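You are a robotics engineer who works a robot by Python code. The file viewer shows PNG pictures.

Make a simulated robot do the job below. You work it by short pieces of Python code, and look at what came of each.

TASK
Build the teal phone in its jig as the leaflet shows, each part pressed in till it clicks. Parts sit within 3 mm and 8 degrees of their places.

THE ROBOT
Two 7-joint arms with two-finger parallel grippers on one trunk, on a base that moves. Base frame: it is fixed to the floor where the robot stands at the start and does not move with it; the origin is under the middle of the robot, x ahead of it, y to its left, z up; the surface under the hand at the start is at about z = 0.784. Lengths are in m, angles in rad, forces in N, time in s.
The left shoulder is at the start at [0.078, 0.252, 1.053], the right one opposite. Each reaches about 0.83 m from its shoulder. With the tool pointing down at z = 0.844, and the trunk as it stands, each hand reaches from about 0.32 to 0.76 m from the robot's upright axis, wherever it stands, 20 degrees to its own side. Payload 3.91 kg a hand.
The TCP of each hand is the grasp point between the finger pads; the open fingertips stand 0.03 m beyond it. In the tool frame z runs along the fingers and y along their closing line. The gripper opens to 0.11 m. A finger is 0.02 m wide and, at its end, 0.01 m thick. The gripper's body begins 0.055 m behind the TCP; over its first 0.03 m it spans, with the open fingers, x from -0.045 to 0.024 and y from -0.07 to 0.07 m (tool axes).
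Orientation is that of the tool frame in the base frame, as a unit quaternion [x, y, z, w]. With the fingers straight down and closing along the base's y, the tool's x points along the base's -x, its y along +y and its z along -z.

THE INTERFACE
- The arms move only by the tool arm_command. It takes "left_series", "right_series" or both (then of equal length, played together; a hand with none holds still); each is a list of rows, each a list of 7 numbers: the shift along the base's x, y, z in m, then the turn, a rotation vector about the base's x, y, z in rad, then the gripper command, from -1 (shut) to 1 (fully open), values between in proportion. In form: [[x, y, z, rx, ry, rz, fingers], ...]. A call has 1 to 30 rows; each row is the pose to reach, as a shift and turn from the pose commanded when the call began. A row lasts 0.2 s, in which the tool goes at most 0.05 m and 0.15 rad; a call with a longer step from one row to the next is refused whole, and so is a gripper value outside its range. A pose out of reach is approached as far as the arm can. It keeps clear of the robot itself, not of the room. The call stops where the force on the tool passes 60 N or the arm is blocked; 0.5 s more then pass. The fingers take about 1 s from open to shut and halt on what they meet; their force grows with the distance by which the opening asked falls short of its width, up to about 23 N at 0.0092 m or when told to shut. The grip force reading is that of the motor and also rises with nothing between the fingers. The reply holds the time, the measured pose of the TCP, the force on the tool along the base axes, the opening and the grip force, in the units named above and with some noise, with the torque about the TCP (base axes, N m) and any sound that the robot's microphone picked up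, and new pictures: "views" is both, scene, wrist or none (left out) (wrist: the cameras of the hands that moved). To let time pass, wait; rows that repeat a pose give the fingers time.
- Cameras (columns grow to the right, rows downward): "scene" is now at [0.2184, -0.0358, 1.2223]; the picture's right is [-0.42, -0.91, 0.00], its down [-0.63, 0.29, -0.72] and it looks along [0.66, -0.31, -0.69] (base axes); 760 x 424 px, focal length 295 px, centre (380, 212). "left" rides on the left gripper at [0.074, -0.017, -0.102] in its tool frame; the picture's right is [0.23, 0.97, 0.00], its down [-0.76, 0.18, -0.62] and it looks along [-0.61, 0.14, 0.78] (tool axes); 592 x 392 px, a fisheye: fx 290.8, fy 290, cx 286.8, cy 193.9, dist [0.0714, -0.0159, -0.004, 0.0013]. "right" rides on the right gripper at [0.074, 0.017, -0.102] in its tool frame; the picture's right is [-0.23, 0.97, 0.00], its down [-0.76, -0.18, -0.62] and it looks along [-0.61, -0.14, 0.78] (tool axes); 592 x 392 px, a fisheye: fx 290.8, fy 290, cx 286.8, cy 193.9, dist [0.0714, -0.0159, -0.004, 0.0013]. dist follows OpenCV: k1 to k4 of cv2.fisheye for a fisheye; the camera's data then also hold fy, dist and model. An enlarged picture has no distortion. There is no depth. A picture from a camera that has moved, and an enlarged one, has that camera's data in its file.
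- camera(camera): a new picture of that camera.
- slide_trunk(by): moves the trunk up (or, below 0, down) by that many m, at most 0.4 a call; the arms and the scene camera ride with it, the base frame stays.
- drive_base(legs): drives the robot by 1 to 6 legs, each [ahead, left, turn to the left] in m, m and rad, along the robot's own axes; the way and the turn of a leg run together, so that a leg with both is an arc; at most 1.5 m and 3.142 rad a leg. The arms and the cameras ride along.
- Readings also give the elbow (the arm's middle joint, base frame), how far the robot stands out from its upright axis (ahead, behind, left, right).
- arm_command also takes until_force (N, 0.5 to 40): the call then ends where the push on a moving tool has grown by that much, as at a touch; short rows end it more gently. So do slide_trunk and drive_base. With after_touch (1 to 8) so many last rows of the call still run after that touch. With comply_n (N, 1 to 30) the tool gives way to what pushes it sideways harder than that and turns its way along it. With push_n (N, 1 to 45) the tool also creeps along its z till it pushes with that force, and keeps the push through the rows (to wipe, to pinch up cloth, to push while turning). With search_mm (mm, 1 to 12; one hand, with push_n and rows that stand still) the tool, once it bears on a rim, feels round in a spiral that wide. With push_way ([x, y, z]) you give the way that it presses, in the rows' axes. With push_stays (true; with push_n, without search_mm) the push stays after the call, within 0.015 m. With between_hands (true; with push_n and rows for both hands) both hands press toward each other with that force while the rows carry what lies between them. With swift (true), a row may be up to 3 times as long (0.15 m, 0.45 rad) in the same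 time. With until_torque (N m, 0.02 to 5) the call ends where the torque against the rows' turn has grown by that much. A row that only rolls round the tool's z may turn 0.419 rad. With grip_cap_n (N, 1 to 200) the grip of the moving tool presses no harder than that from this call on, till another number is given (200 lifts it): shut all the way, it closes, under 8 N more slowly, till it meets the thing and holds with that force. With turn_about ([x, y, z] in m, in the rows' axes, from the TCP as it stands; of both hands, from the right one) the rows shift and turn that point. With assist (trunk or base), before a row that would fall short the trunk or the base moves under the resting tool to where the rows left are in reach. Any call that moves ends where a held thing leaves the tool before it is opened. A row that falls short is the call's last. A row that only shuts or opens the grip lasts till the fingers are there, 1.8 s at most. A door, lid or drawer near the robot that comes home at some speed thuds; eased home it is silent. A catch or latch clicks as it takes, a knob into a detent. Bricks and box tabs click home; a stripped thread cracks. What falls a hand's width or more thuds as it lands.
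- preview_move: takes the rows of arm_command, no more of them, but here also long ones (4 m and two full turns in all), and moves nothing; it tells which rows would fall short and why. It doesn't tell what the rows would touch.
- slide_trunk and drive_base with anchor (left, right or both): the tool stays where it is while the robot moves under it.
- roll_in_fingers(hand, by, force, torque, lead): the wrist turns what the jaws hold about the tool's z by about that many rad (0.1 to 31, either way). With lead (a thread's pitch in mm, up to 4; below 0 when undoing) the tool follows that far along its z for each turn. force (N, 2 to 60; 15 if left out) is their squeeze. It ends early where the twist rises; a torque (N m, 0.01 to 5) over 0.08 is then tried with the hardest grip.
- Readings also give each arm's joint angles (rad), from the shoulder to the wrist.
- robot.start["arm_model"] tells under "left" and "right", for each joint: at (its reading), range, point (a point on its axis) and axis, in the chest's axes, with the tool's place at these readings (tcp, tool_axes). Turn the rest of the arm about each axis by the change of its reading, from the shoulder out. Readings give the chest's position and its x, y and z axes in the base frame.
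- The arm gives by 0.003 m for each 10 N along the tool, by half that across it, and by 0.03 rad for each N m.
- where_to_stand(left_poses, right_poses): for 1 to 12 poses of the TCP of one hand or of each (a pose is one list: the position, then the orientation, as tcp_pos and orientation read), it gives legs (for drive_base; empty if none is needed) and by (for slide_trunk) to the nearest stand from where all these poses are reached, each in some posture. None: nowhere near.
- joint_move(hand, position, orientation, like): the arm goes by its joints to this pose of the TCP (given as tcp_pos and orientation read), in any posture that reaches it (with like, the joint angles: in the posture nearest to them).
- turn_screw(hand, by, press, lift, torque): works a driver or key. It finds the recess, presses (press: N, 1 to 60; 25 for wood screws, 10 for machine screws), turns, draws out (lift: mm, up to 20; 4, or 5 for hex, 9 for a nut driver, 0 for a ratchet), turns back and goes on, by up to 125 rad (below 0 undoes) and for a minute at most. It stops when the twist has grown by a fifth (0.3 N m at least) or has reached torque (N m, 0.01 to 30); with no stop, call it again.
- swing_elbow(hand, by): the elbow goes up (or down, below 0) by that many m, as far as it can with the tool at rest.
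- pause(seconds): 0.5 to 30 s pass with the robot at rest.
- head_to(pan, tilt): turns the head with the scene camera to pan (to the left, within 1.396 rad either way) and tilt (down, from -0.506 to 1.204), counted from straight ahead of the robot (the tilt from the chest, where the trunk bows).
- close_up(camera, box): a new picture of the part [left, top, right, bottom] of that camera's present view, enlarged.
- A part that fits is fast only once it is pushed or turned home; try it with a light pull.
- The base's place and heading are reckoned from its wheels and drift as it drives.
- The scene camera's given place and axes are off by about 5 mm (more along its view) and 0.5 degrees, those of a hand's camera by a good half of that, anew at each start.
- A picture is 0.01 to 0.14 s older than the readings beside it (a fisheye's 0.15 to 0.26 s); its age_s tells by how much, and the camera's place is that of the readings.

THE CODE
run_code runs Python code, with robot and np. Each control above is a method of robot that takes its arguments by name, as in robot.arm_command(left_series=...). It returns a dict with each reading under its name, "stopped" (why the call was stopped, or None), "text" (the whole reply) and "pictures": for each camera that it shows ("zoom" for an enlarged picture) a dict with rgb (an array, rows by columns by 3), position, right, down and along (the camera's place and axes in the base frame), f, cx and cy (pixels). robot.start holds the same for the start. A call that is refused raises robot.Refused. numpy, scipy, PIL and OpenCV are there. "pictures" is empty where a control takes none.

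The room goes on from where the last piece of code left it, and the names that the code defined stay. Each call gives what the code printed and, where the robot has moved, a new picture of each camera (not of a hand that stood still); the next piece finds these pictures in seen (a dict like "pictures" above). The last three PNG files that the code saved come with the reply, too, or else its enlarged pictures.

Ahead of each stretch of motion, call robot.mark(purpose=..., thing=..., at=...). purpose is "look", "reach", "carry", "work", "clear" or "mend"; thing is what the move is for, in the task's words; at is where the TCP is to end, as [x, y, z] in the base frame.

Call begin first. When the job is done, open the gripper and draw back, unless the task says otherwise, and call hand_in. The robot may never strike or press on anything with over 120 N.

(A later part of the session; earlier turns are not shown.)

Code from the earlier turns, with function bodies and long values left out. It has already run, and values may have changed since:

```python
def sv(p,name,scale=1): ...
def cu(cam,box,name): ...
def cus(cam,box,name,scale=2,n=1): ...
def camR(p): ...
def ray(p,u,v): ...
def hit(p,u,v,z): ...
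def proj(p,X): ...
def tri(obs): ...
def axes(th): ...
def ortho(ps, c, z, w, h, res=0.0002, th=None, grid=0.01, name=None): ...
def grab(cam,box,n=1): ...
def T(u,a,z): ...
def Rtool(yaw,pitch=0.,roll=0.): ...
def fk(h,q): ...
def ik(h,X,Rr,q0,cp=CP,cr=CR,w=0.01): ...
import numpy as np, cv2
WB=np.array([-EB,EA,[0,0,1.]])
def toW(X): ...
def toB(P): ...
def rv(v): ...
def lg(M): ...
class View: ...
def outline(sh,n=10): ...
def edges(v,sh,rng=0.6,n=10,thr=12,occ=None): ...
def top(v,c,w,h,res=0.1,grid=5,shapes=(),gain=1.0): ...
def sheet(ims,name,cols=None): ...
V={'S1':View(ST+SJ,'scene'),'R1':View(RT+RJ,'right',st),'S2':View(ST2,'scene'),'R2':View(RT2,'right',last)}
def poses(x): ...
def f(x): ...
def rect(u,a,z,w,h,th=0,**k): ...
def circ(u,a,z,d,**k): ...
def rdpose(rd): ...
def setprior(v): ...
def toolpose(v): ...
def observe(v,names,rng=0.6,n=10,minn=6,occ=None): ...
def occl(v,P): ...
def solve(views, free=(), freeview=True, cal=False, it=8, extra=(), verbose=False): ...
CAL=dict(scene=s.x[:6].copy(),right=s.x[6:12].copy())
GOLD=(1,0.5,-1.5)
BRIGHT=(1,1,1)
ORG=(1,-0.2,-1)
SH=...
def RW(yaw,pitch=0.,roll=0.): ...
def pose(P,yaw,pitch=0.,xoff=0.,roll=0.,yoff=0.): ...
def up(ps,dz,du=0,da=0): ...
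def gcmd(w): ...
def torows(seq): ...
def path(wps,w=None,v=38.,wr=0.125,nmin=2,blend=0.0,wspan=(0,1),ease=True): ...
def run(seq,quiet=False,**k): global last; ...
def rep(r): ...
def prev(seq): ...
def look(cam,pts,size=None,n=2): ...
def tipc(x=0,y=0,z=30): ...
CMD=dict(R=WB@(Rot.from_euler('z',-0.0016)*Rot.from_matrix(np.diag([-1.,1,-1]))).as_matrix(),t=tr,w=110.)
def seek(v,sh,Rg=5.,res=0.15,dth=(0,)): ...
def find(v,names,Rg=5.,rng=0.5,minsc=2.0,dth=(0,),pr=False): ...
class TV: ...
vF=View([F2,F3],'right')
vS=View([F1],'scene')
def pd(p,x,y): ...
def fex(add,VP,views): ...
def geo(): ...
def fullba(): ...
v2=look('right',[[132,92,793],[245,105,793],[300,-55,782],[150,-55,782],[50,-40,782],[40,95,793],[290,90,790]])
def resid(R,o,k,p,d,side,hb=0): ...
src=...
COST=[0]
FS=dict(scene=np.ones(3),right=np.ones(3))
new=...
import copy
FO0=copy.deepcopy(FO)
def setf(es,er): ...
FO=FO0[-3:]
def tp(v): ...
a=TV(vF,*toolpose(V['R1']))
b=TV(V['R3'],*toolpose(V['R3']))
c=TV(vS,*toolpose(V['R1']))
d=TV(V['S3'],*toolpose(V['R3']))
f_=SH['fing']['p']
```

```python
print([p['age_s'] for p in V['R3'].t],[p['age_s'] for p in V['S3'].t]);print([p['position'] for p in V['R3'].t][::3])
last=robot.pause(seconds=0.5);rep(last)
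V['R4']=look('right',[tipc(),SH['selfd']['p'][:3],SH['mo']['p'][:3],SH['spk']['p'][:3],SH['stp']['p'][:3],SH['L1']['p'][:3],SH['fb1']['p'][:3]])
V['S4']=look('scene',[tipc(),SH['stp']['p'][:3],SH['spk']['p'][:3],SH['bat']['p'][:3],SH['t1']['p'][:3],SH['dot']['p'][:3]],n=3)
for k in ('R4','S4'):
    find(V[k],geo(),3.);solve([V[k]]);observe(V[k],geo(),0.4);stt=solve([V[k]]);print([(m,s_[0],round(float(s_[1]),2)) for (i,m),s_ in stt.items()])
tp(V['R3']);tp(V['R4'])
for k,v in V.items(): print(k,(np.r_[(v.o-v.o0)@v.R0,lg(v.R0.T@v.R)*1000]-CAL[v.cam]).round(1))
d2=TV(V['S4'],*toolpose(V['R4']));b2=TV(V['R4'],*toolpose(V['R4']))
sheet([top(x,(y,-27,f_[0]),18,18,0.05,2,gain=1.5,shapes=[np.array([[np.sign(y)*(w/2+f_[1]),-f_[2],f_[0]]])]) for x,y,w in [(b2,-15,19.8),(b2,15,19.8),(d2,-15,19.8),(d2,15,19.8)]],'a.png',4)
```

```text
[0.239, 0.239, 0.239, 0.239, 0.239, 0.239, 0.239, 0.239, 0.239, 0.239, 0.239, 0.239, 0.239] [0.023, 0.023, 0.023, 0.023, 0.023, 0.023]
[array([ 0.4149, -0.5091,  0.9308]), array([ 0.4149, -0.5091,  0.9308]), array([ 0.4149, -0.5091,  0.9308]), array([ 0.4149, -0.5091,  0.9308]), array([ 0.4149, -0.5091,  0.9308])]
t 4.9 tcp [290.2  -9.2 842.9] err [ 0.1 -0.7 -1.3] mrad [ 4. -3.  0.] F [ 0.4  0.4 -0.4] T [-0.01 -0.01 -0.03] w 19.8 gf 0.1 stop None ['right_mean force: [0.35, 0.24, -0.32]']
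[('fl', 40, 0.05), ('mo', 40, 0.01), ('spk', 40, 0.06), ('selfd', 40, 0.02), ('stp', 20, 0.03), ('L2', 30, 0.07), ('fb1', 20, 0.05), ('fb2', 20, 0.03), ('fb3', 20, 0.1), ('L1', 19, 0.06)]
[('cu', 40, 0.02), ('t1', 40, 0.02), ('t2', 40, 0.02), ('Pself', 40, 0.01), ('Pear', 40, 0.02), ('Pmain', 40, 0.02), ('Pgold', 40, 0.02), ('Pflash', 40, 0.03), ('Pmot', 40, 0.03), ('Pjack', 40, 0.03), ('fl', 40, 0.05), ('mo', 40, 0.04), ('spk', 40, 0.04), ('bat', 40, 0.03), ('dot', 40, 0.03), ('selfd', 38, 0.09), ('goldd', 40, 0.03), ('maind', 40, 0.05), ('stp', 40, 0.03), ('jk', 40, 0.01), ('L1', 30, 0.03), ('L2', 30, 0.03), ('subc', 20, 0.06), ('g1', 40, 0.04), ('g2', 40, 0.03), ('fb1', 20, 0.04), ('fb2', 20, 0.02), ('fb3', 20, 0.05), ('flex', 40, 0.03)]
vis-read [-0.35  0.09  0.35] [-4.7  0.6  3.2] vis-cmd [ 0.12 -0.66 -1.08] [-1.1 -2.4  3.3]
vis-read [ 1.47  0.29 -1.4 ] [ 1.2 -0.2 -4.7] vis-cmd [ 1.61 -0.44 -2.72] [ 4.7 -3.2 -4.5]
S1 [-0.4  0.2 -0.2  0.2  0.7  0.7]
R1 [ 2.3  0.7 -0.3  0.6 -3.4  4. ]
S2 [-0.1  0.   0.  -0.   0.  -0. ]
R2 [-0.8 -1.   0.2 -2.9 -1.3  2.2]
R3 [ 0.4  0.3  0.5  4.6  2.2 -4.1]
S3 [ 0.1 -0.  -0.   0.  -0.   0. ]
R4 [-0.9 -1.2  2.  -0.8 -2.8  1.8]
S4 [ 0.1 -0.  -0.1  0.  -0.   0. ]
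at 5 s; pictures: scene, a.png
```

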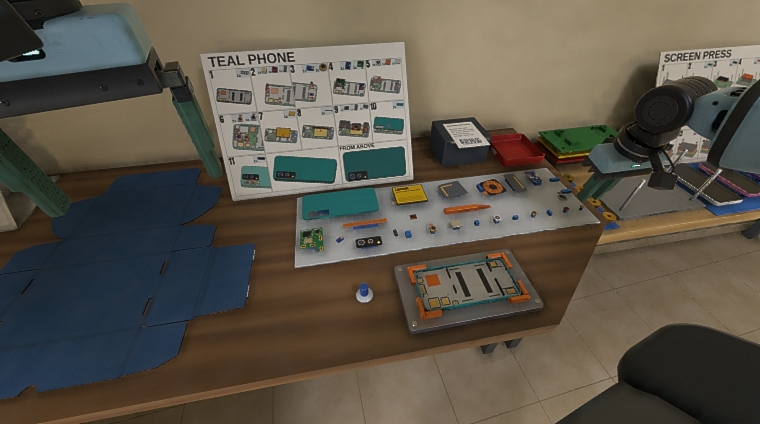

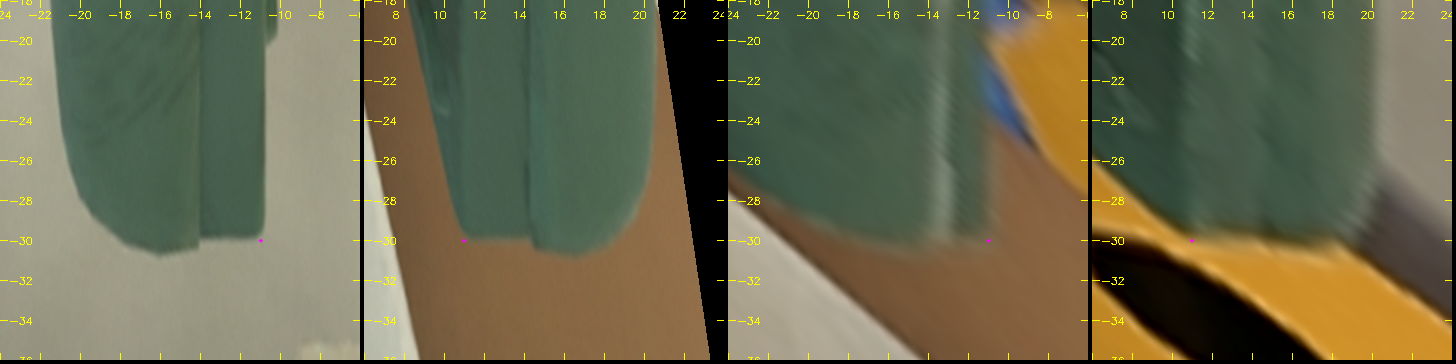

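```python
for o in FO:
    if o[0] in('R3','S3'): o[0]=o[0][0]+'4'
del V['R3'],V['S3']
fullba()
for v in V.values(): observe(v,geo(),0.4)
fullba();print(COST)
for k,v in V.items(): print(k,(np.r_[(v.o-v.o0)@v.R0,lg(v.R0.T@v.R)*1000]-CAL[v.cam]).round(1))
print(CAL)
for n in ['fing','cu','t1','Pmain','Pflash','fl','selfd','mo','jk','fb1','fb2','fb3']: print(n,SH[n]['p'].round(2),SH[n]['sd'].round(2))
tp(V['R2']);tp(V['R4'])
sheet([top(V['R4'],SH['fl']['p'][:3]-[0,3,0],20,20,0.04,1),top(V['R4'],SH['selfd']['p'][:3]-[0,3,1.3],20,20,0.04,1)],'a.png')
```

```text
[np.float64(241.81335715811107)]
S1 [-0.9  0.  -0.   0.1  0.7  0.7]
R1 [ 2.6  1.3 -0.5  2.7 -1.5  1.6]
S2 [-0.1  0.   0.  -0.   0.  -0. ]
R2 [-0.9 -0.7 -0.1 -0.8  0.6 -0.2]
R4 [ 0.4 -0.1  0.8  1.6 -0.5 -0.3]
S4 [ 0.1 -0.  -0.   0.  -0.   0. ]
{'scene': array([-6.1121, -4.3544,  1.4816, -6.3578, -4.9139,  6.3668]), 'right': array([ 1.6956, -0.6364,  6.263 , -1.4255, -2.96  ,  0.6081]), 'Rm': array([[-0.2295, -0.7595, -0.6087],
       [ 0.9733, -0.1777, -0.1452],
       [ 0.0021, -0.6258,  0.78  ]]), 'om': array([ 70.0489,  17.8254, -96.5618])}
fing [ 9.74  0.93 30.   -0.01  0.01  0.  ] [0.13 0.09 0.39 0.14 0.14 1.  ]
cu [ -85.42 -124.7   795.36   22.13   22.13   -0.53] [0.53 0.55 0.58 0.06 0.06 0.16]
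t1 [ -38.33 -141.13  795.36   10.05   48.22   -0.46] [0.48 0.51 0.58 0.05 0.09 0.12]
Pmain [ -95.79 -165.8   795.37   13.11   13.13   -0.54] [0.55 0.58 0.58 0.05 0.05 0.24]
Pflash [ -63.21 -172.42  795.35    5.08    4.18   -0.86] [0.52 0.55 0.58 0.04 0.05 0.78]
fl [285.32  -7.97 795.92   4.27   0.     0.  ] [ 0.4   0.43  0.57  0.03  2.   10.  ]
selfd [248.06  -7.72 796.22   1.62   0.     0.  ] [ 0.37  0.4   0.57  0.03  2.   10.  ]
mo [173.71  -7.19 794.78   6.8    0.     0.  ] [ 0.34  0.38  0.57  0.03  2.   10.  ]
jk [-228.29    7.62  786.78    3.15    6.13   36.97] [0.74 0.72 0.59 0.05 0.05 0.8 ]
fb1 [ 48.12  -5.58 791.07   7.91   7.6   -0.56] [0.39 1.09 0.58 0.09 2.   0.53]
fb2 [133.52  -7.04 791.04   9.92   6.2   -0.35] [0.35 1.08 0.58 0.16 2.   0.48]
fb3 [210.87  -7.09 791.19   4.71  11.    -0.49] [0.35 1.08 0.58 0.13 2.   0.5 ]
vis-read [ 0.28 -0.36  0.13] [ 3.   1.3 -0.4] vis-cmd [-247.8   -78.1   181.91] [-174.6  -20.9  257. ]
vis-read [-0.13  0.22  0.06] [-1.4  0.5 -1.2] vis-cmd [ 0.01 -0.51 -1.26] [ 2.1 -2.5 -1.1]
at 5 s; pictures: a.png
```

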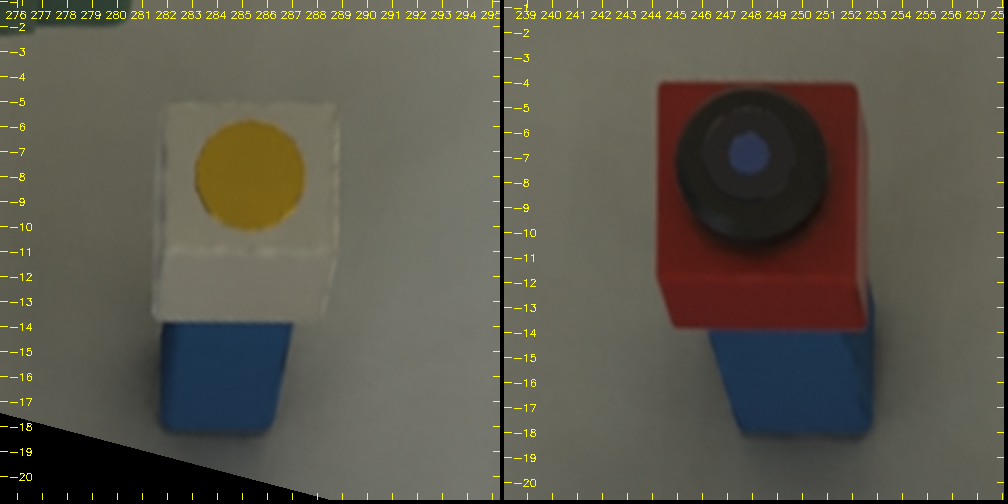

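```python
for n in ('t1','t2'): SH[n]['p0']=np.r_[SH[n]['p'][:3],10.03,48.03,-0.45];SH[n]['ps']=[50,50,50,2,0.06,10]
fullba();print(COST,CAL['om'],SH['fl']['p'],SH['fb3']['p'],SH['Pflash']['p']);tp(V['R4'])
TIP=30.3;GAP=1.8
def sync(v):
    CMD['R'],CMD['t']=toolpose(v)
sync(V['R4'])
P=SH['fl']['p'][:3]-[0,0,0.2+2.1]
g=pose(P,-0.5,-10,6.8)
robot.mark(purpose='reach',thing='flash (white part of step 2)',at=list(toB(g[1])))
seq=path([up(g,6),g],v=10,blend=0.3)
r=run(seq+[(g[0],g[1],20.),(g[0],g[1],0.)],grip_cap_n=6)
v=look('right',[tipc(5),SH['selfd']['p'][:3],SH['mo']['p'][:3],SH['spk']['p'][:3],SH['stp']['p'][:3]]);vs=look('scene',[tipc()])
find(v,['selfd','mo','spk','stp','fb1','fb2','fb3'],2);solve([v]);tp(v)
sheet([v.t[0]['rgb'],vs.t[0]['rgb']],'a.png')
def inhand(v,P): Rt,t=toolpose(v);return (np.asarray(P)-t)@Rt
d_,sc_=seek(v,SH['fl'],2,0.05);print(d_,inhand(v,SH['fl']['p'][:3]+d_[:3]))
```

```text
[np.float64(246.65003036514082)] [ 69.8711  17.8191 -96.3183] [284.9996  -8.1446 796.2879   4.2588   0.       0.    ] [210.7446  -7.2904 791.5773   4.688   11.0002  -0.4874] [ -62.615  -172.1446  795.769     5.0634    4.1648   -0.8679]
vis-read [-0.44  0.09  0.32] [-1.5  0.8 -1. ] vis-cmd [-0.29 -0.65 -1.01] [ 2.  -2.2 -0.9]
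t 7.1 tcp [285.3  -7.2 828.1] err [ 0.3 -0.5  3.1] mrad [-5. -2. -0.] F [ 0.1 -0.4  0.3] T [-0.01 -0.    0.02] w 6.1 gf 19.1 stop None ['right_mean force: [0.11, -0.11, 0.15]', "right joints allow a turn about the tool's z of: [2.793, -3.142]"]
vis-read [-0.48  1.11 -2.05] [-2.5  1.   0.4] vis-cmd [-0.21  0.62  1.05] [-7.2 -0.8  0.4]
[-0.15  0.    0.    0.    0.    0.  ] [ 6.9803 -0.0344 29.0085]
at 7 s; pictures: scene, right, a.png
```

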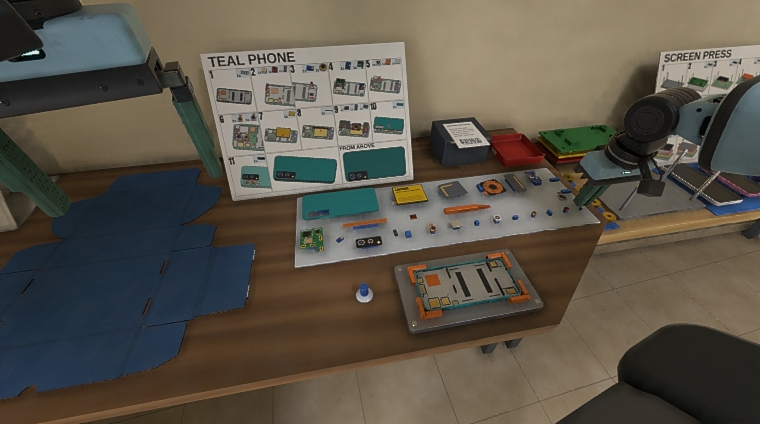

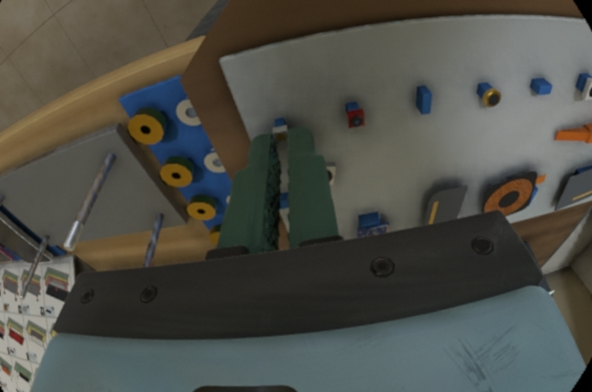

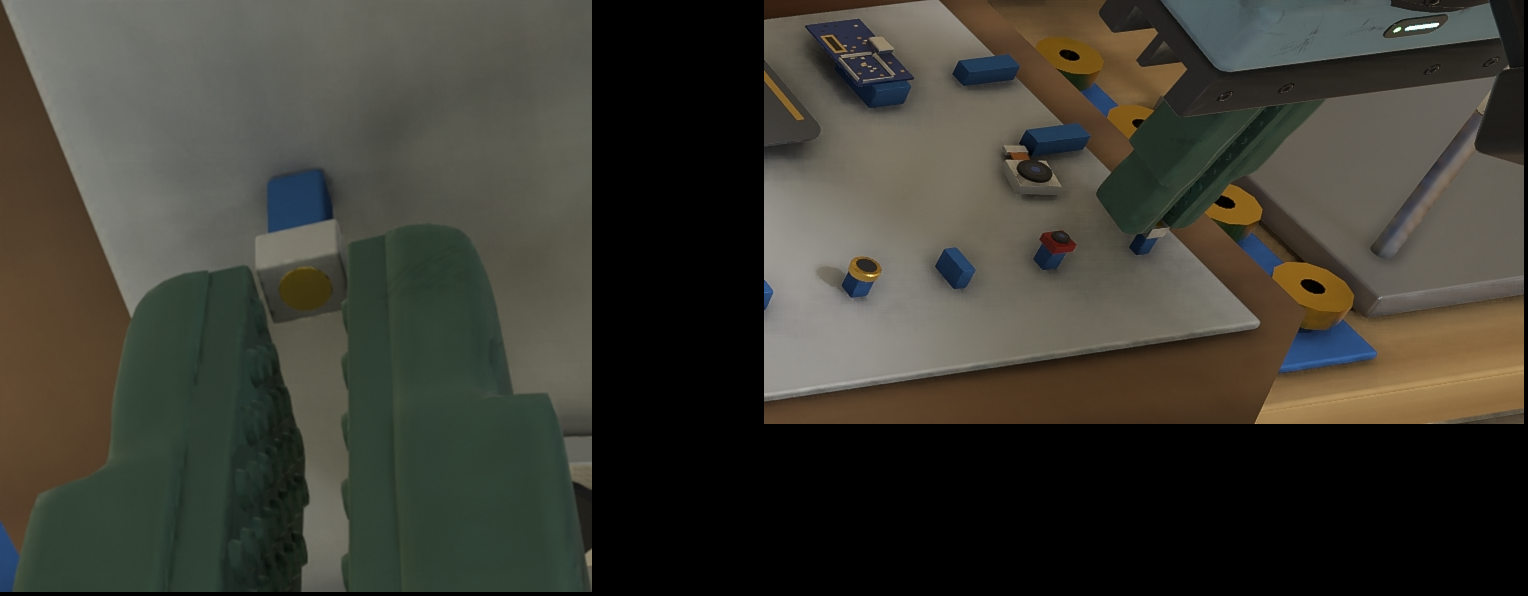

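```python
def rest():
    global last
    last=robot.pause(seconds=0.5);rep(last)
rest();print(last['chest position'],last['right_joint angles'])
v=look('right',[tipc(5),SH['selfd']['p'][:3],SH['mo']['p'][:3],SH['spk']['p'][:3],SH['stp']['p'][:3]]);vs=look('scene',[tipc()])
find(v,['selfd','mo','spk','stp','fb1','fb2','fb3'],4);solve([v]);tp(v)
sheet([v.t[0]['rgb'],vs.t[0]['rgb']],'a.png')
d_,sc_=seek(v,SH['fl'],2,0.05);print(d_,inhand(v,SH['fl']['p'][:3]+d_[:3]))
def fkW(r):
    x,Rq,_=fk('right',r['right_joint angles']);cr=np.array(r['chest axes']).T;return WB@cr@Rq,toW(np.array(r['chest position'])+cr@x)
for rr in (V['R2'].rd,V['R4'].rd,r,last): print(fkW(rr)[1],rdpose(rr)[1])
```

```text
t 7.6 tcp [285.3  -7.2 828.1] err [ 0.3 -0.5  3.1] mrad [-5. -2. -0.] F [-0.3 -0.2 -0.4] T [-0.02 -0.01 -0.01] w 6.1 gf 19.4 stop None ['right_mean force: [0.27, 0.06, -0.1]']
[0.1026, 0.0706, 1.0634] [0.051, 1.731, 0.251, 1.538, 1.676, -1.14, 0.283]
vis-read [-0.5   1.1  -2.04] [-2.5  1.1  0.3] vis-cmd [-0.22  0.61  1.05] [-7.2 -0.7  0.3]
[-0.15  0.    0.    0.    0.    0.  ] [ 6.9779 -0.0505 29.011 ]
[  43.1819  -86.2428 1026.3301] [  41.9305  -86.2487 1026.    ]
[291.1958  -9.3712 843.6734] [290.1569  -9.245  842.9   ]
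[285.7218  -6.6956 825.9569] [285.2895  -7.1985 828.1   ]
[285.7218  -6.6956 825.9569] [285.2895  -7.1985 828.1   ]
at 8 s; pictures: scene, a.png
```

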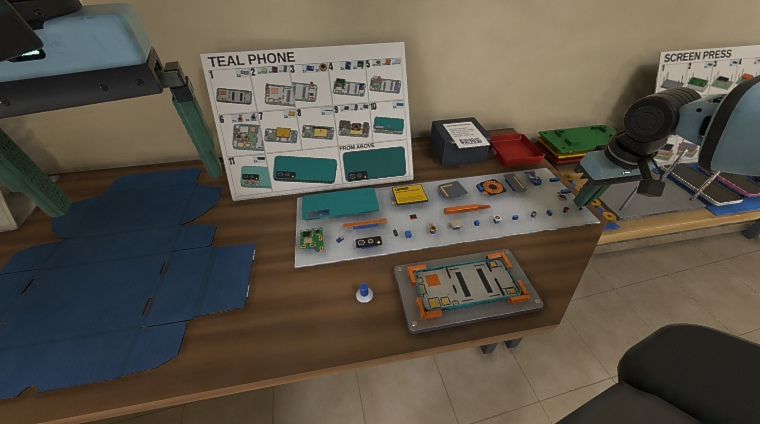

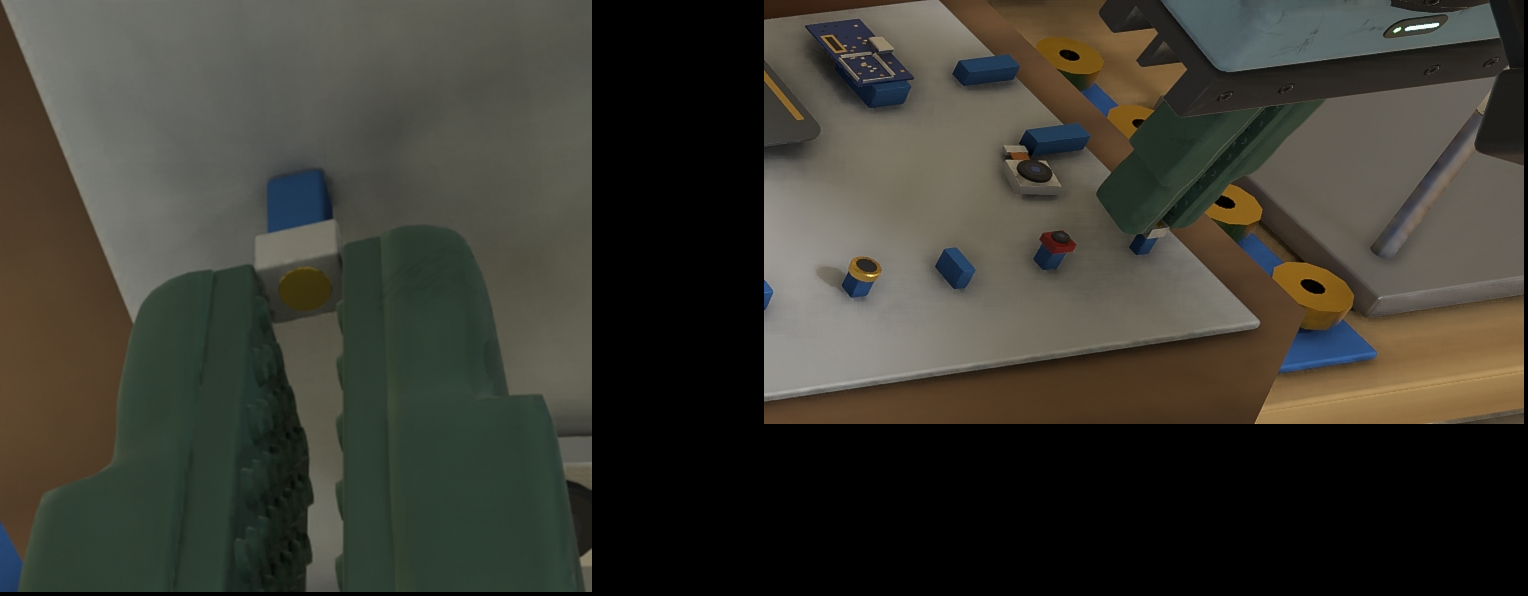

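```python
src=open('ba.py').read().replace("(t-tr)/0.5","(t-tr)/1.0").replace("[.8]*3+[3.]*3","[1.0]*3+[3.]*3");open('ba.py','w').write(src);exec(src)
V['R5']=v
def tp(v):
    Rt,t=toolpose(v);Rr,tr=fkW(v.rd);Rc,tc=v.cmd;e=np.array([0,0,30.])
    print('vis-fk',(t-tr).round(2),(lg(Rt@Rr.T)*1000).round(1),'| tip vis-cmd',(t+Rt@e-tc-Rc@e).round(2),(lg(Rt@Rc.T)*1000).round(1),'q',v.rd['right_joint angles'])
def drop(*ns):
    for n in ns:
        OLD[n]=SH[n];GONE.add(n)
OLD={};GONE=set()
def geo(): return [n for n in SH if SH[n]['k']!='x' and n not in GONE]
def hold(v,P,th):   # part frame (origin P, yaw th, level) in the tool frame
    Rt,t=toolpose(v) if not isinstance(v,tuple) else v
    return Rt.T@rv([0,0,np.radians(th)]),(np.asarray(P,float)-t)@Rt
def put(H,P,th):
    Rt=rv([0,0,np.radians(th)])@H[0].T;return Rt,np.asarray(P,float)-Rt@H[1]
PHT=-0.48
H=hold(v,SH['fl']['p'][:3]+d_[:3],-0.5);drop('fl');sync(v)
tgt=SH['Pflash']['p'][:3]+[0,0,4.7]
g=put(H,tgt,PHT)
def here(): return CMD['R'].copy(),CMD['t'].copy()
seq=path([up(here(),35),up(g,35),up(g,7)],blend=0.7);print(len(seq),prev(seq))
robot.mark(purpose='carry',thing='flash (white part of step 2)',at=list(toB(g[1])))
run(seq);rest()
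PT=[SH[n]['p'][:3] for n in ('Pmain','Pear','cu','t1','t2','Pjack','Pmot')]
v=look('right',[tipc(7,0,33)]+PT+[[-130,-190,793],[70,-190,793]]);vs=look('scene',[tipc(),SH['t2']['p'][:3],SH['g1']['p'][:3]],n=3)
find(v,geo(),3);solve([v]);observe(v,geo(),0.4);stt=solve([v]);print([(m,s_[0],round(float(s_[1]),2)) for (i,m),s_ in stt.items()]);tp(v)
sheet([v.t[0]['rgb'],vs.t[0]['rgb']],'a.png');sheet([top(v,(-30,-150,795.8),220,125,0.15,10)],'b.png')
```

```text
15 every row is in reach
t 10.9 tcp [ -63.1 -171.   837.1] err [-0.4 -0.9 -0.1] mrad [ 6.  3. -2.] F [ 0.5 -0.5  0.3] T [0.03 0.02 0.01] w 6.1 gf 19.3 stop None ["right joints allow a turn about the tool's z of: [1.222, -4.712]"]
t 11.4 tcp [ -63.  -170.9  837.5] err [-0.3 -0.8  0.3] mrad [ 6.  5. -2.] F [-0.4 -0.3 -0.6] T [-0.02  0.03  0.01] w 6.1 gf 19.9 stop None ['right_mean force: [0.27, 0.09, -0.62]']
[('cu', 18, 0.01), ('t1', 13, 0.08), ('t2', 40, 0.03), ('Pself', 40, 0.02), ('Pear', 40, 0.02), ('Pmain', 40, 0.02), ('Pgold', 23, 0.03), ('Pflash', 30, 0.04), ('Pmot', 40, 0.03), ('Pjack', 40, 0.01)]
vis-fk [-2.48  0.15 -0.72] [-1.7  1.2  0.1] | tip vis-cmd [-1.81  0.41 -0.38] [ 5.2  4.7 -1.7] q [-0.312, 2.335, 0.674, 2.423, 1.424, -1.021, 1.759]
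at 11 s; pictures: scene, right, a.png, b.png
```

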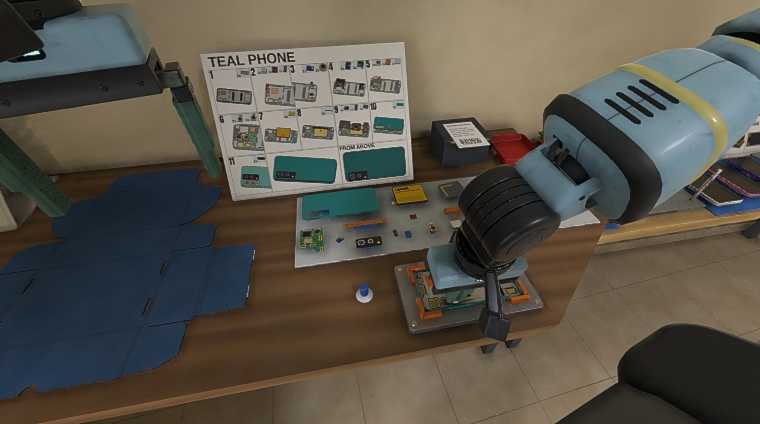

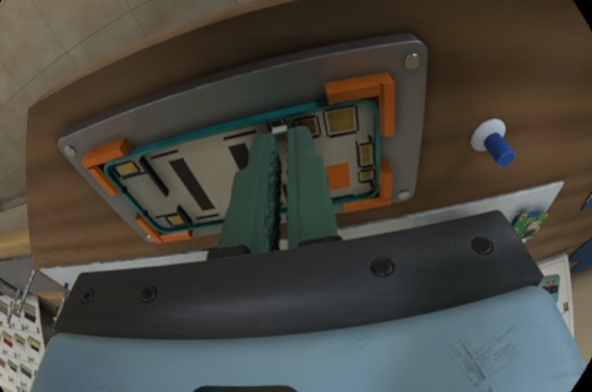

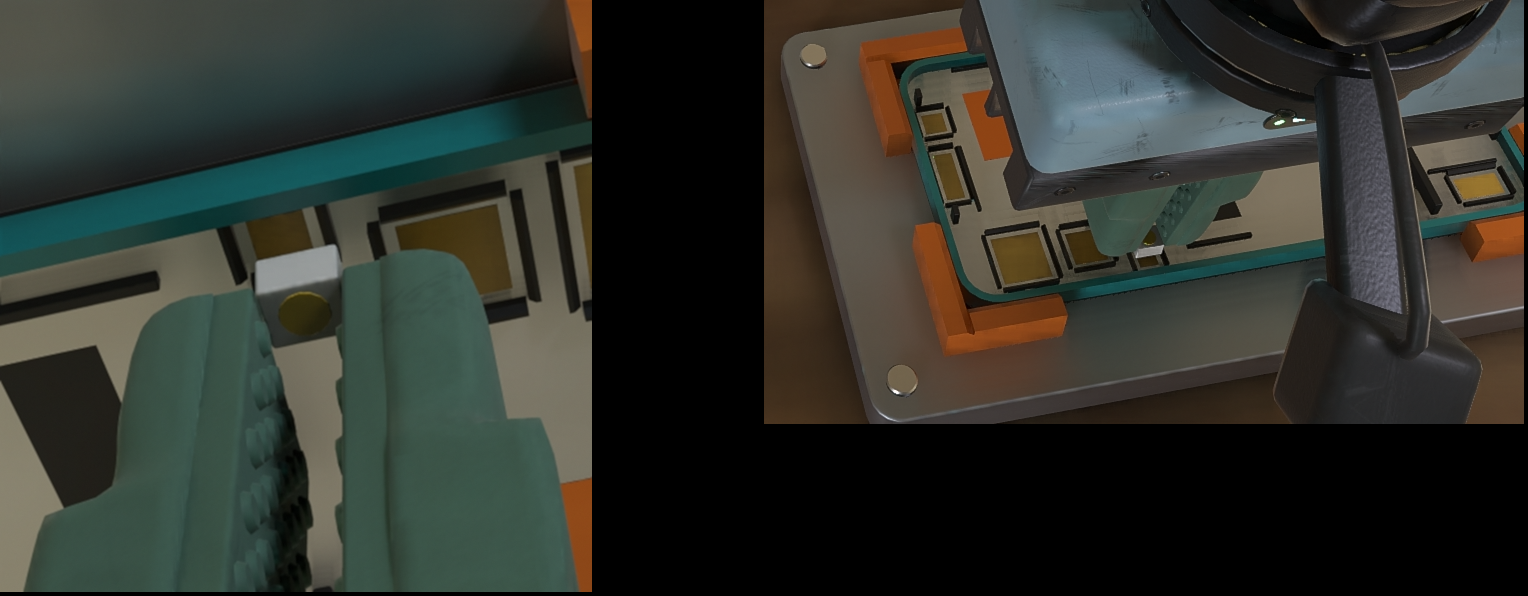

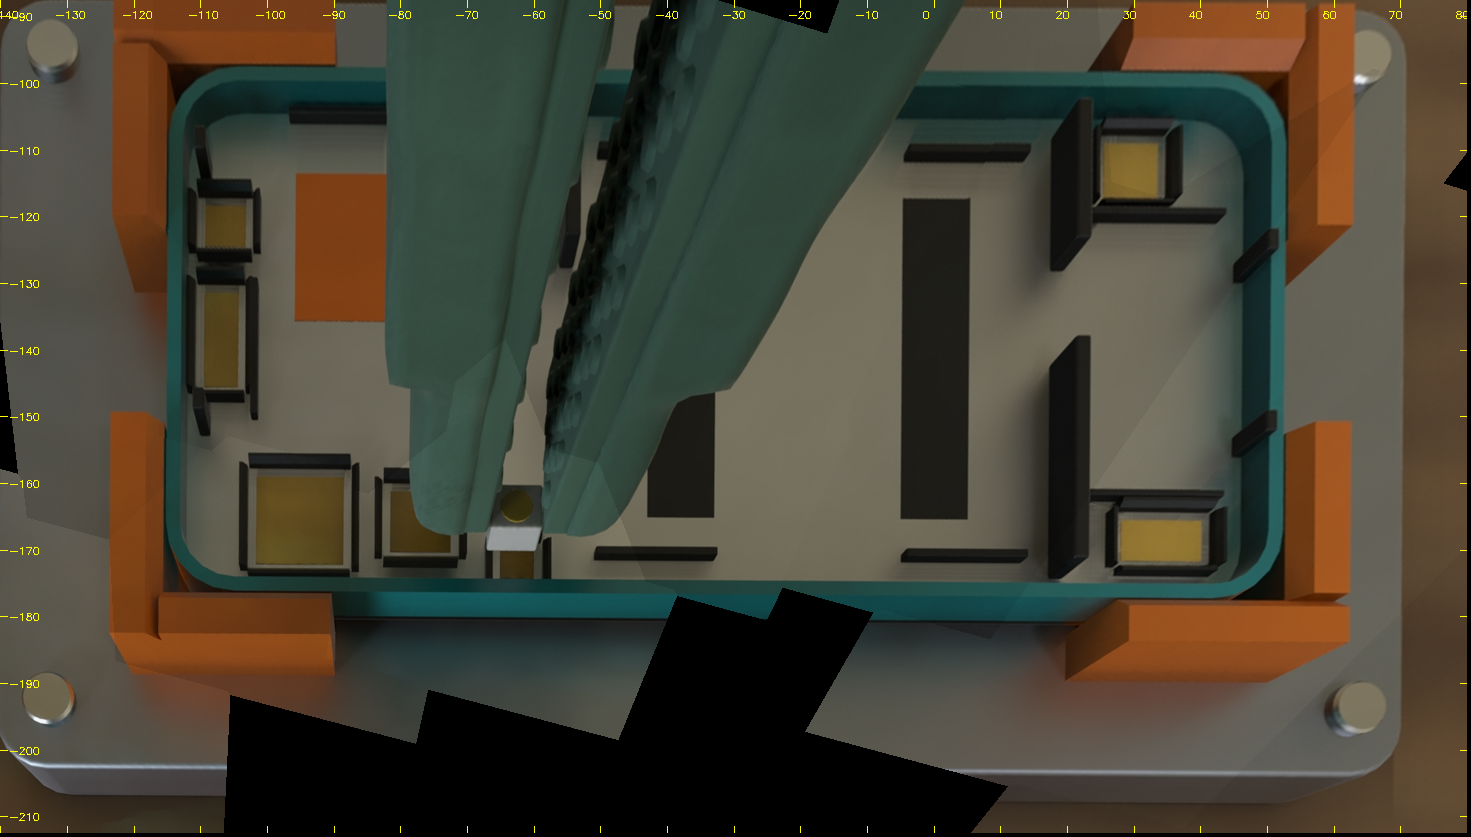

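```python
src=open('geo.py').read().replace("face=((v.o-P)*N).sum(1)>0","face=((v.o-P)*N).sum(1)*sh.get('io',1)>0");open('geo.py','w').write(src);exec(src)
V['R6']=v;V['S6']=vs;find(vs,geo(),1.)
fullba();tp(v)
def PH(U,A,h=0.):
    a=np.radians(PHT);return PO+np.array([U*np.cos(a)-A*np.sin(a),U*np.sin(a)+A*np.cos(a),h])
def toPH(P): return (np.asarray(P)[:3]-PO)@rv([0,0,np.radians(PHT)])
PO=SH['t1']['p'][:3]+[5,0,0];TEAL=(-1.5,0.7,0.7)
new={'rimo':rect(*PH(0,0,3.9),160,76,PHT,g=TEAL,hb=None,tr=11,n=24),'rimi':rect(*PH(0,0,3.9),156,72,PHT,g=tuple(-np.array(TEAL)),hb=None,io=-1,tr=11,n=24)}
for sx in(-1,1):
    for sy in(-1,1):
        new['oa%d%d'%(sx,sy)]=rect(*PH(sx*67.5,sy*43.2,8.6),24,5,PHT,g=ORG,hb=None,s=('T' if sy>0 else 'B')+('L' if sx>0 else 'R'))
        new['ob%d%d'%(sx,sy)]=rect(*PH(sx*85.2,sy*29.5,8.6),5,32,PHT,g=ORG,hb=None,s=('R' if sx>0 else 'L')+('B' if sy>0 else 'T'))
SH.update(new)
for n in new:
    SH[n]['ps']=[2,2,2,0.01,0.01,0.1] if n[0]=='o' else [2,2,2,1,1,0.5]
    if n[0]=='o' and n!='oa11': SH[n]['zof']='oa11'
SH['rimi']['zof']='rimo'
for rg in(1.2,0.6,0.4):
    for w in V.values(): observe(w,list(new),rg)
    solve(list(V.values()),list(new),freeview=False,verbose=rg<0.5)
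fullba();tp(v);print(CAL['om'])
PHT=float(SH['rimo']['p'][5]);PO=np.r_[SH['rimo']['p'][:2],SH['Pmain']['p'][2]]
for n in ['cu','t1','t2','Pself','Pear','Pmain','Pgold','Pflash','Pmot','Pjack']+list(new): print(n,toPH(SH[n]['p']).round(2),SH[n]['p'][3:].round(2))
Rt,t=toolpose(v);SH['held']=dict(SH['fl'],p=np.r_[t+Rt@H[1],4.26,0,0],ps=[3,3,3,0.05,1,1]);print(SH['held']['p'])
for w in (v,vs): w.obs['held']=edges(w,SH['held'],0.6)
solve([v,vs],['held'],freeview=False,verbose=True)
sheet([top(w,SH['held']['p'][:3],24,24,0.05,2,shapes=[SH['held']],gain=1.5) for w in (v,vs)],'a.png')
held=SH.pop('held')
```

```text
vis-fk [-1.76 -0.41 -0.26] [-1.4  0.9  0.3] | tip vis-cmd [-1.08 -0.15  0.08] [ 5.5  4.3 -1.6] q [-0.312, 2.335, 0.674, 2.423, 1.424, -1.021, 1.759]
rimo [ -32.13 -141.57  800.24  162.24   76.08   -0.41] sd [0.02 0.02 0.04] [(0, 48, 0.09), (1, 72, 0.06), (2, 48, 0.11), (3, 64, 0.08), (5, 48, 0.09), (7, 58, 0.1)]
rimi [ -32.09 -141.58  800.24  158.06   72.01   -0.41] sd [0.02 0.49 0.04] [(0, 48, 0.04), (1, 48, 0.01), (2, 48, 0.06), (5, 48, 0.06), (7, 23, 0.02), (8, 10, 0.08)]
oa-1-1 [ -99.98 -184.05  802.2    24.      5.     -0.46] sd [2.   0.06 0.04] [(1, 10, 0.02)]
ob-1-1 [-118.33 -170.92  802.2     5.     32.     -0.36] sd [0.03 0.03 0.04] [(0, 10, 0.02), (1, 20, 0.01), (2, 10, 0.0), (3, 17, 0.03), (5, 10, 0.01), (7, 20, 0.02), (8, 10, 0.02)]
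oa-11 [-99.26 -98.1  802.19  24.     5.    -0.46] sd [2.   0.04 0.04] [(0, 9, 0.01), (1, 10, 0.03), (2, 9, 0.01), (3, 9, 0.04), (5, 9, 0.02), (7, 9, 0.02)]
ob-11 [-117.97 -111.3   802.19    5.     32.     -0.39] sd [0.04 2.   0.04] [(1, 10, 0.04), (3, 10, 0.04), (7, 10, 0.03)]
oa1-1 [  35.02 -185.29  802.2    24.      5.     -0.48] sd [2.   2.   0.04] []
ob1-1 [  53.61 -172.11  802.19    5.     32.     -0.5 ] sd [0.05 0.03 0.04] [(0, 20, 0.02), (1, 10, 0.01), (2, 20, 0.05), (5, 15, 0.04), (7, 20, 0.03), (8, 8, 0.06)]
oa11 [ 35.74 -99.02 802.2   24.     5.    -0.45] sd [2.   0.04 0.03] [(0, 9, 0.03), (1, 9, 0.04), (2, 9, 0.05), (3, 9, 0.02), (5, 9, 0.04), (7, 9, 0.1)]
ob11 [  54.04 -112.74  802.2     5.     32.     -0.45] sd [0.04 2.   0.04] [(0, 10, 0.02), (2, 10, 0.03), (3, 10, 0.01), (5, 10, 0.03), (7, 10, 0.02)]
vis-fk [-1.8  -0.33 -0.24] [-1.8  0.8 -0. ] | tip vis-cmd [-1.12 -0.08  0.1 ] [ 5.1  4.3 -1.9] q [-0.312, 2.335, 0.674, 2.423, 1.424, -1.021, 1.759]
[ 69.7341  17.7369 -96.1855]
cu [-52.02  16.    -0.03] [22.04 22.04 -0.48]
t1 [-4.98  0.02 -0.06] [10.02 48.04 -0.42]
t2 [33.01  0.03 -0.05] [10.04 48.04 -0.43]
Pself [-73.54  18.98  -0.01] [ 6.08  6.14 -0.6 ]
Pear [-74.03   1.99  -0.  ] [ 5.1  14.1  -0.45]
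Pmain [-62.02 -25.01   0.  ] [13.05 13.06 -0.5 ]
Pgold [-44.   -25.02  -0.  ] [ 9.05  9.08 -0.61]
Pflash [-29.5  -31.34  -0.02] [ 5.07  4.11 -0.77]
Pmot [62.01 28.35 -0.  ] [ 8.09  8.15 -0.61]
Pjack [ 67.02 -26.99   0.  ] [12.09  6.11 -0.55]
rimo [0. 0. 4.] [162.22  76.07  -0.44]
rimi [ 0.05 -0.01  3.99] [158.06  72.    -0.44]
oa-1-1 [-67.49 -42.97   5.94] [24.    5.   -0.45]
ob-1-1 [-85.98 -29.97   5.95] [ 5.   32.   -0.34]
oa-11 [-67.42  42.98   5.93] [24.    5.   -0.46]
ob-11 [-86.05  29.57   5.94] [ 5.   32.   -0.37]
oa1-1 [ 67.51 -43.24   5.94] [24.    5.   -0.48]
ob1-1 [ 85.96 -29.92   5.94] [ 5.   32.   -0.51]
oa11 [67.58 43.04  5.94] [24.    5.   -0.44]
ob11 [85.96 29.45  5.94] [ 5.   32.   -0.46]
[ -63.7455 -172.2231  807.5327    4.26      0.        0.    ]
held [ -63.76 -172.51  807.86    4.3     0.      0.  ] sd [0.07 0.2  0.29] [(0, 26, 0.03), (1, 23, 0.09)]
at 11 s; pictures: a.png
```

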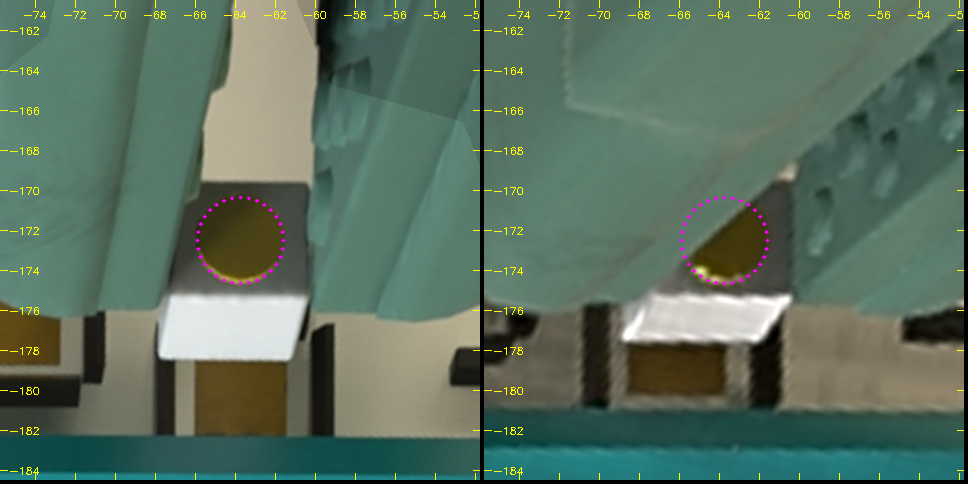

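```python
for w in (v,vs): w.obs.pop('held',None)
del SH['oa1-1']
def plook(extra=(),scene=True,x=0,pr=True):
    pts=[tipc(x,0,33)]+list(extra)+[PH(*p) for p in [(-66,-25),(-72,2),(-60,25),(-5,28),(-20,-32),(33,0),(25,-32),(70,-27),(66,28)]]
    v=look('right',pts);find(v,geo(),3,minsc=2.5);solve([v]);observe(v,geo(),0.4);stt=solve([v])
    if pr: print([(m,s_[0],round(float(s_[1]),2)) for (i,m),s_ in stt.items() if s_[1]>0.1],len(stt),sum(s_[0] for s_ in stt.values()));tp(v)
    vs=None
    if scene:
        vs=look('scene',[tipc(),PH(-40,0),PH(40,0),[-170,0,792],[100,30,792]],n=3);find(vs,geo(),1.5,minsc=2.5);solve([vs]);observe(vs,geo(),0.4);solve([vs])
    return v,vs
def where(v,H):
    Rt,t=toolpose(v);Rp=Rt@H[0];return t+Rt@H[1],np.degrees(lg(Rp))
sync(v);tgt=PH(-29.5,-31.35,4.7);g=put(H,tgt,PHT)
run(path([up(g,2.3)],v=3));rest()
v,vs=plook(x=7);P,ang=where(v,H);print(P-tgt,ang)
sheet([v.t[0]['rgb'],vs.t[0]['rgb']],'a.png')
```

```text
t 12.8 tcp [ -61.2 -171.3  832.1] err [ 0.8 -0.7 -0.9] mrad [ 1. -2.  4.] F [-0.3  0.3  0.9] T [0.01 0.02 0.01] w 6.1 gf 19.4 stop None ["right joints allow a turn about the tool's z of: [1.222, -4.712]"]
t 13.3 tcp [ -61.1 -171.2  832.3] err [ 0.9 -0.6 -0.7] mrad [ 1. -2.  3.] F [ 0.6 -1.1  1.1] T [-0.02  0.03 -0.02] w 6.1 gf 19.4 stop None ['right_mean force: [0.08, 0.08, -0.23]']
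[('ob-1-1', 20, 0.19)] 18 438
vis-fk [-2.22 -0.14 -0.05] [-1.7  0.7 -0.8] | tip vis-cmd [ 0.48  0.17 -0.55] [-2.8 -1.3  2.3] q [-0.321, 2.334, 0.663, 2.419, 1.417, -1.016, 1.749]
[0.4948 0.1713 1.7676] [-0.1574 -0.0726 -0.3089]
at 13 s; pictures: scene, right, a.png
```

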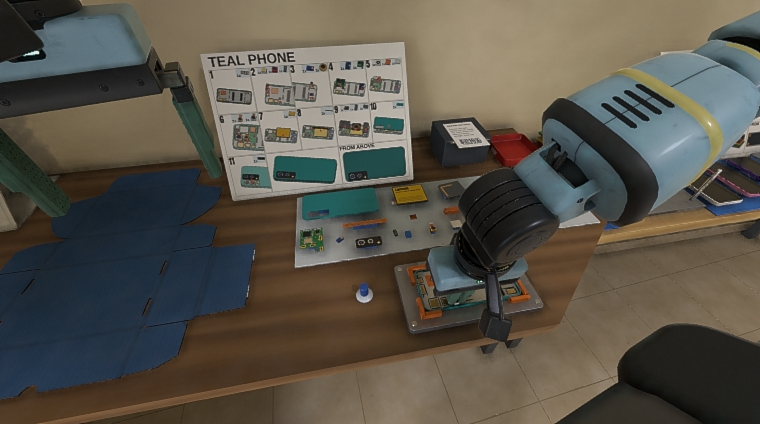

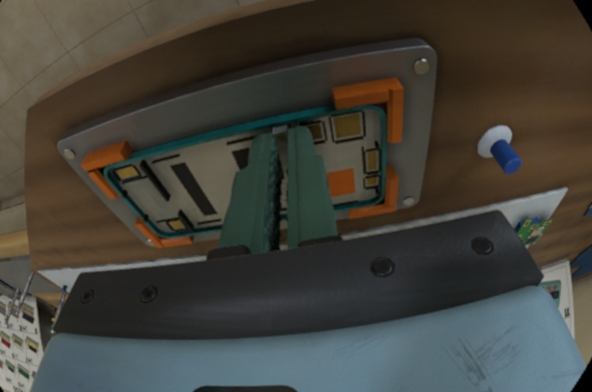

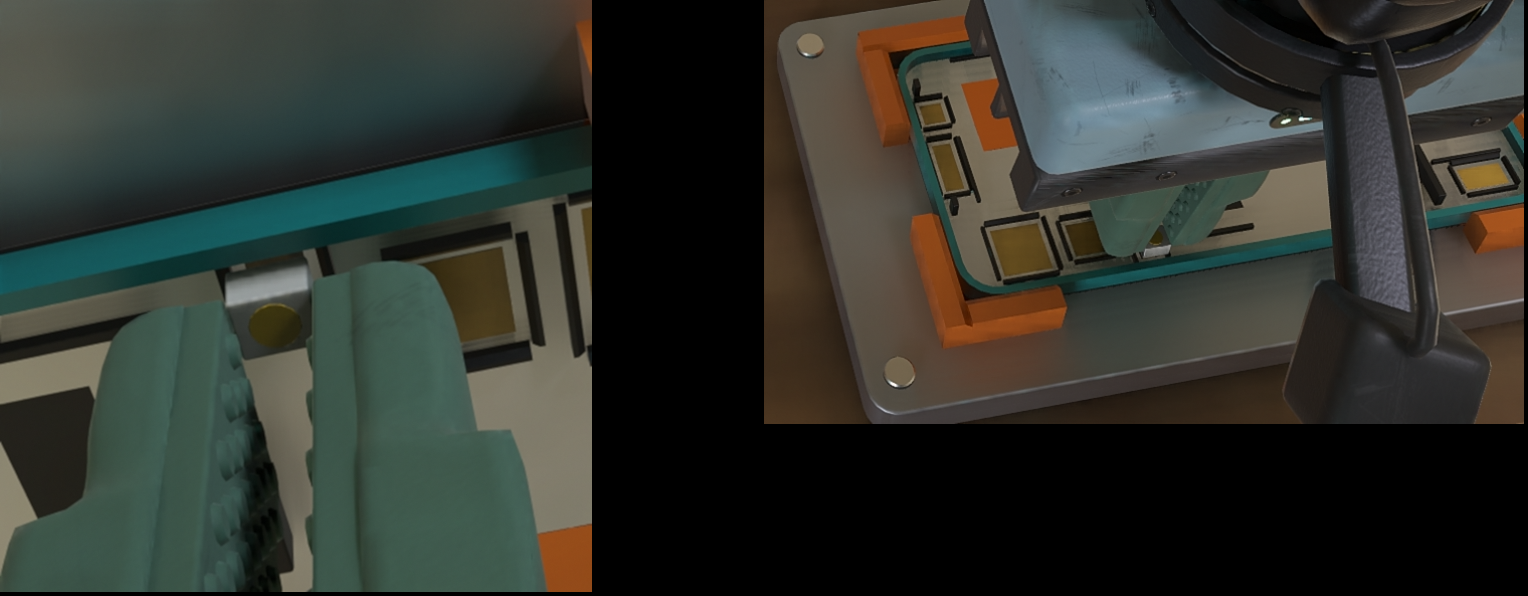

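```python
sync(v)
def lin(d,n,w=None,R=None):
    return [(CMD['R'],CMD['t']+np.array(d)*(i+1)/n,CMD['w'] if w is None else w) for i in range(n)]
def press_rows(e,over,step=0.6,k=0.8):
    tot=e[2]+over;n=int(np.ceil(tot/step))
    return [(CMD['R'],CMD['t']+np.r_[-k*e[:2]*min(1,(i+1)/max(1,e[2]/step/2)),-tot*(i+1)/n],CMD['w']) for i in range(n)]
robot.mark(purpose='work',thing='flash (white part of step 2)',at=list(toB(g[1])))
seq=press_rows(P-tgt,2.5);r=run(seq,until_force=14)
rest();v,vs=plook(x=7);P,ang=where(v,H);print(P-tgt,ang)
sheet([v.t[0]['rgb'],vs.t[0]['rgb']],'a.png')
sheet([top(w,tgt,24,24,0.05,2,shapes=[circ(*tgt,4.2)],gain=1.5) for w in (v,vs)],'b.png')
```

```text
t 15.2 tcp [ -60.7 -171.2  830.2] err [ 1.2 -0.8  2. ] mrad [5. 2. 2.] F [-1.4  0.2  6.3] T [-0.02  0.06 -0.01] w 6.1 gf 19.7 stop None ["right joints allow a turn about the tool's z of: [1.222, -4.712]", 'heard: snap']
t 15.7 tcp [ -60.7 -171.2  830.2] err [ 1.2 -0.8  2. ] mrad [5. 2. 2.] F [-0.9  0.6  5.1] T [ 0.03  0.07 -0.03] w 6.1 gf 19.6 stop None ['right_mean force: [0.89, 1.3, 5.16]']
[('ob-1-1', 14, 0.29), ('ob-11', 9, 0.17), ('ob1-1', 20, 0.15), ('ob11', 9, 0.19)] 14 388
vis-fk [-2.17  0.1   0.04] [-2.5 -1.1 -1.5] | tip vis-cmd [-0.07  0.18  2.1 ] [ 0.6  1.6 -1.2] q [-0.328, 2.334, 0.661, 2.419, 1.405, -1.011, 1.756]
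[ 0.0194  0.2126 -0.4065] [-0.1256  0.0202 -0.3761]
at 16 s; pictures: scene, a.png, b.png
```

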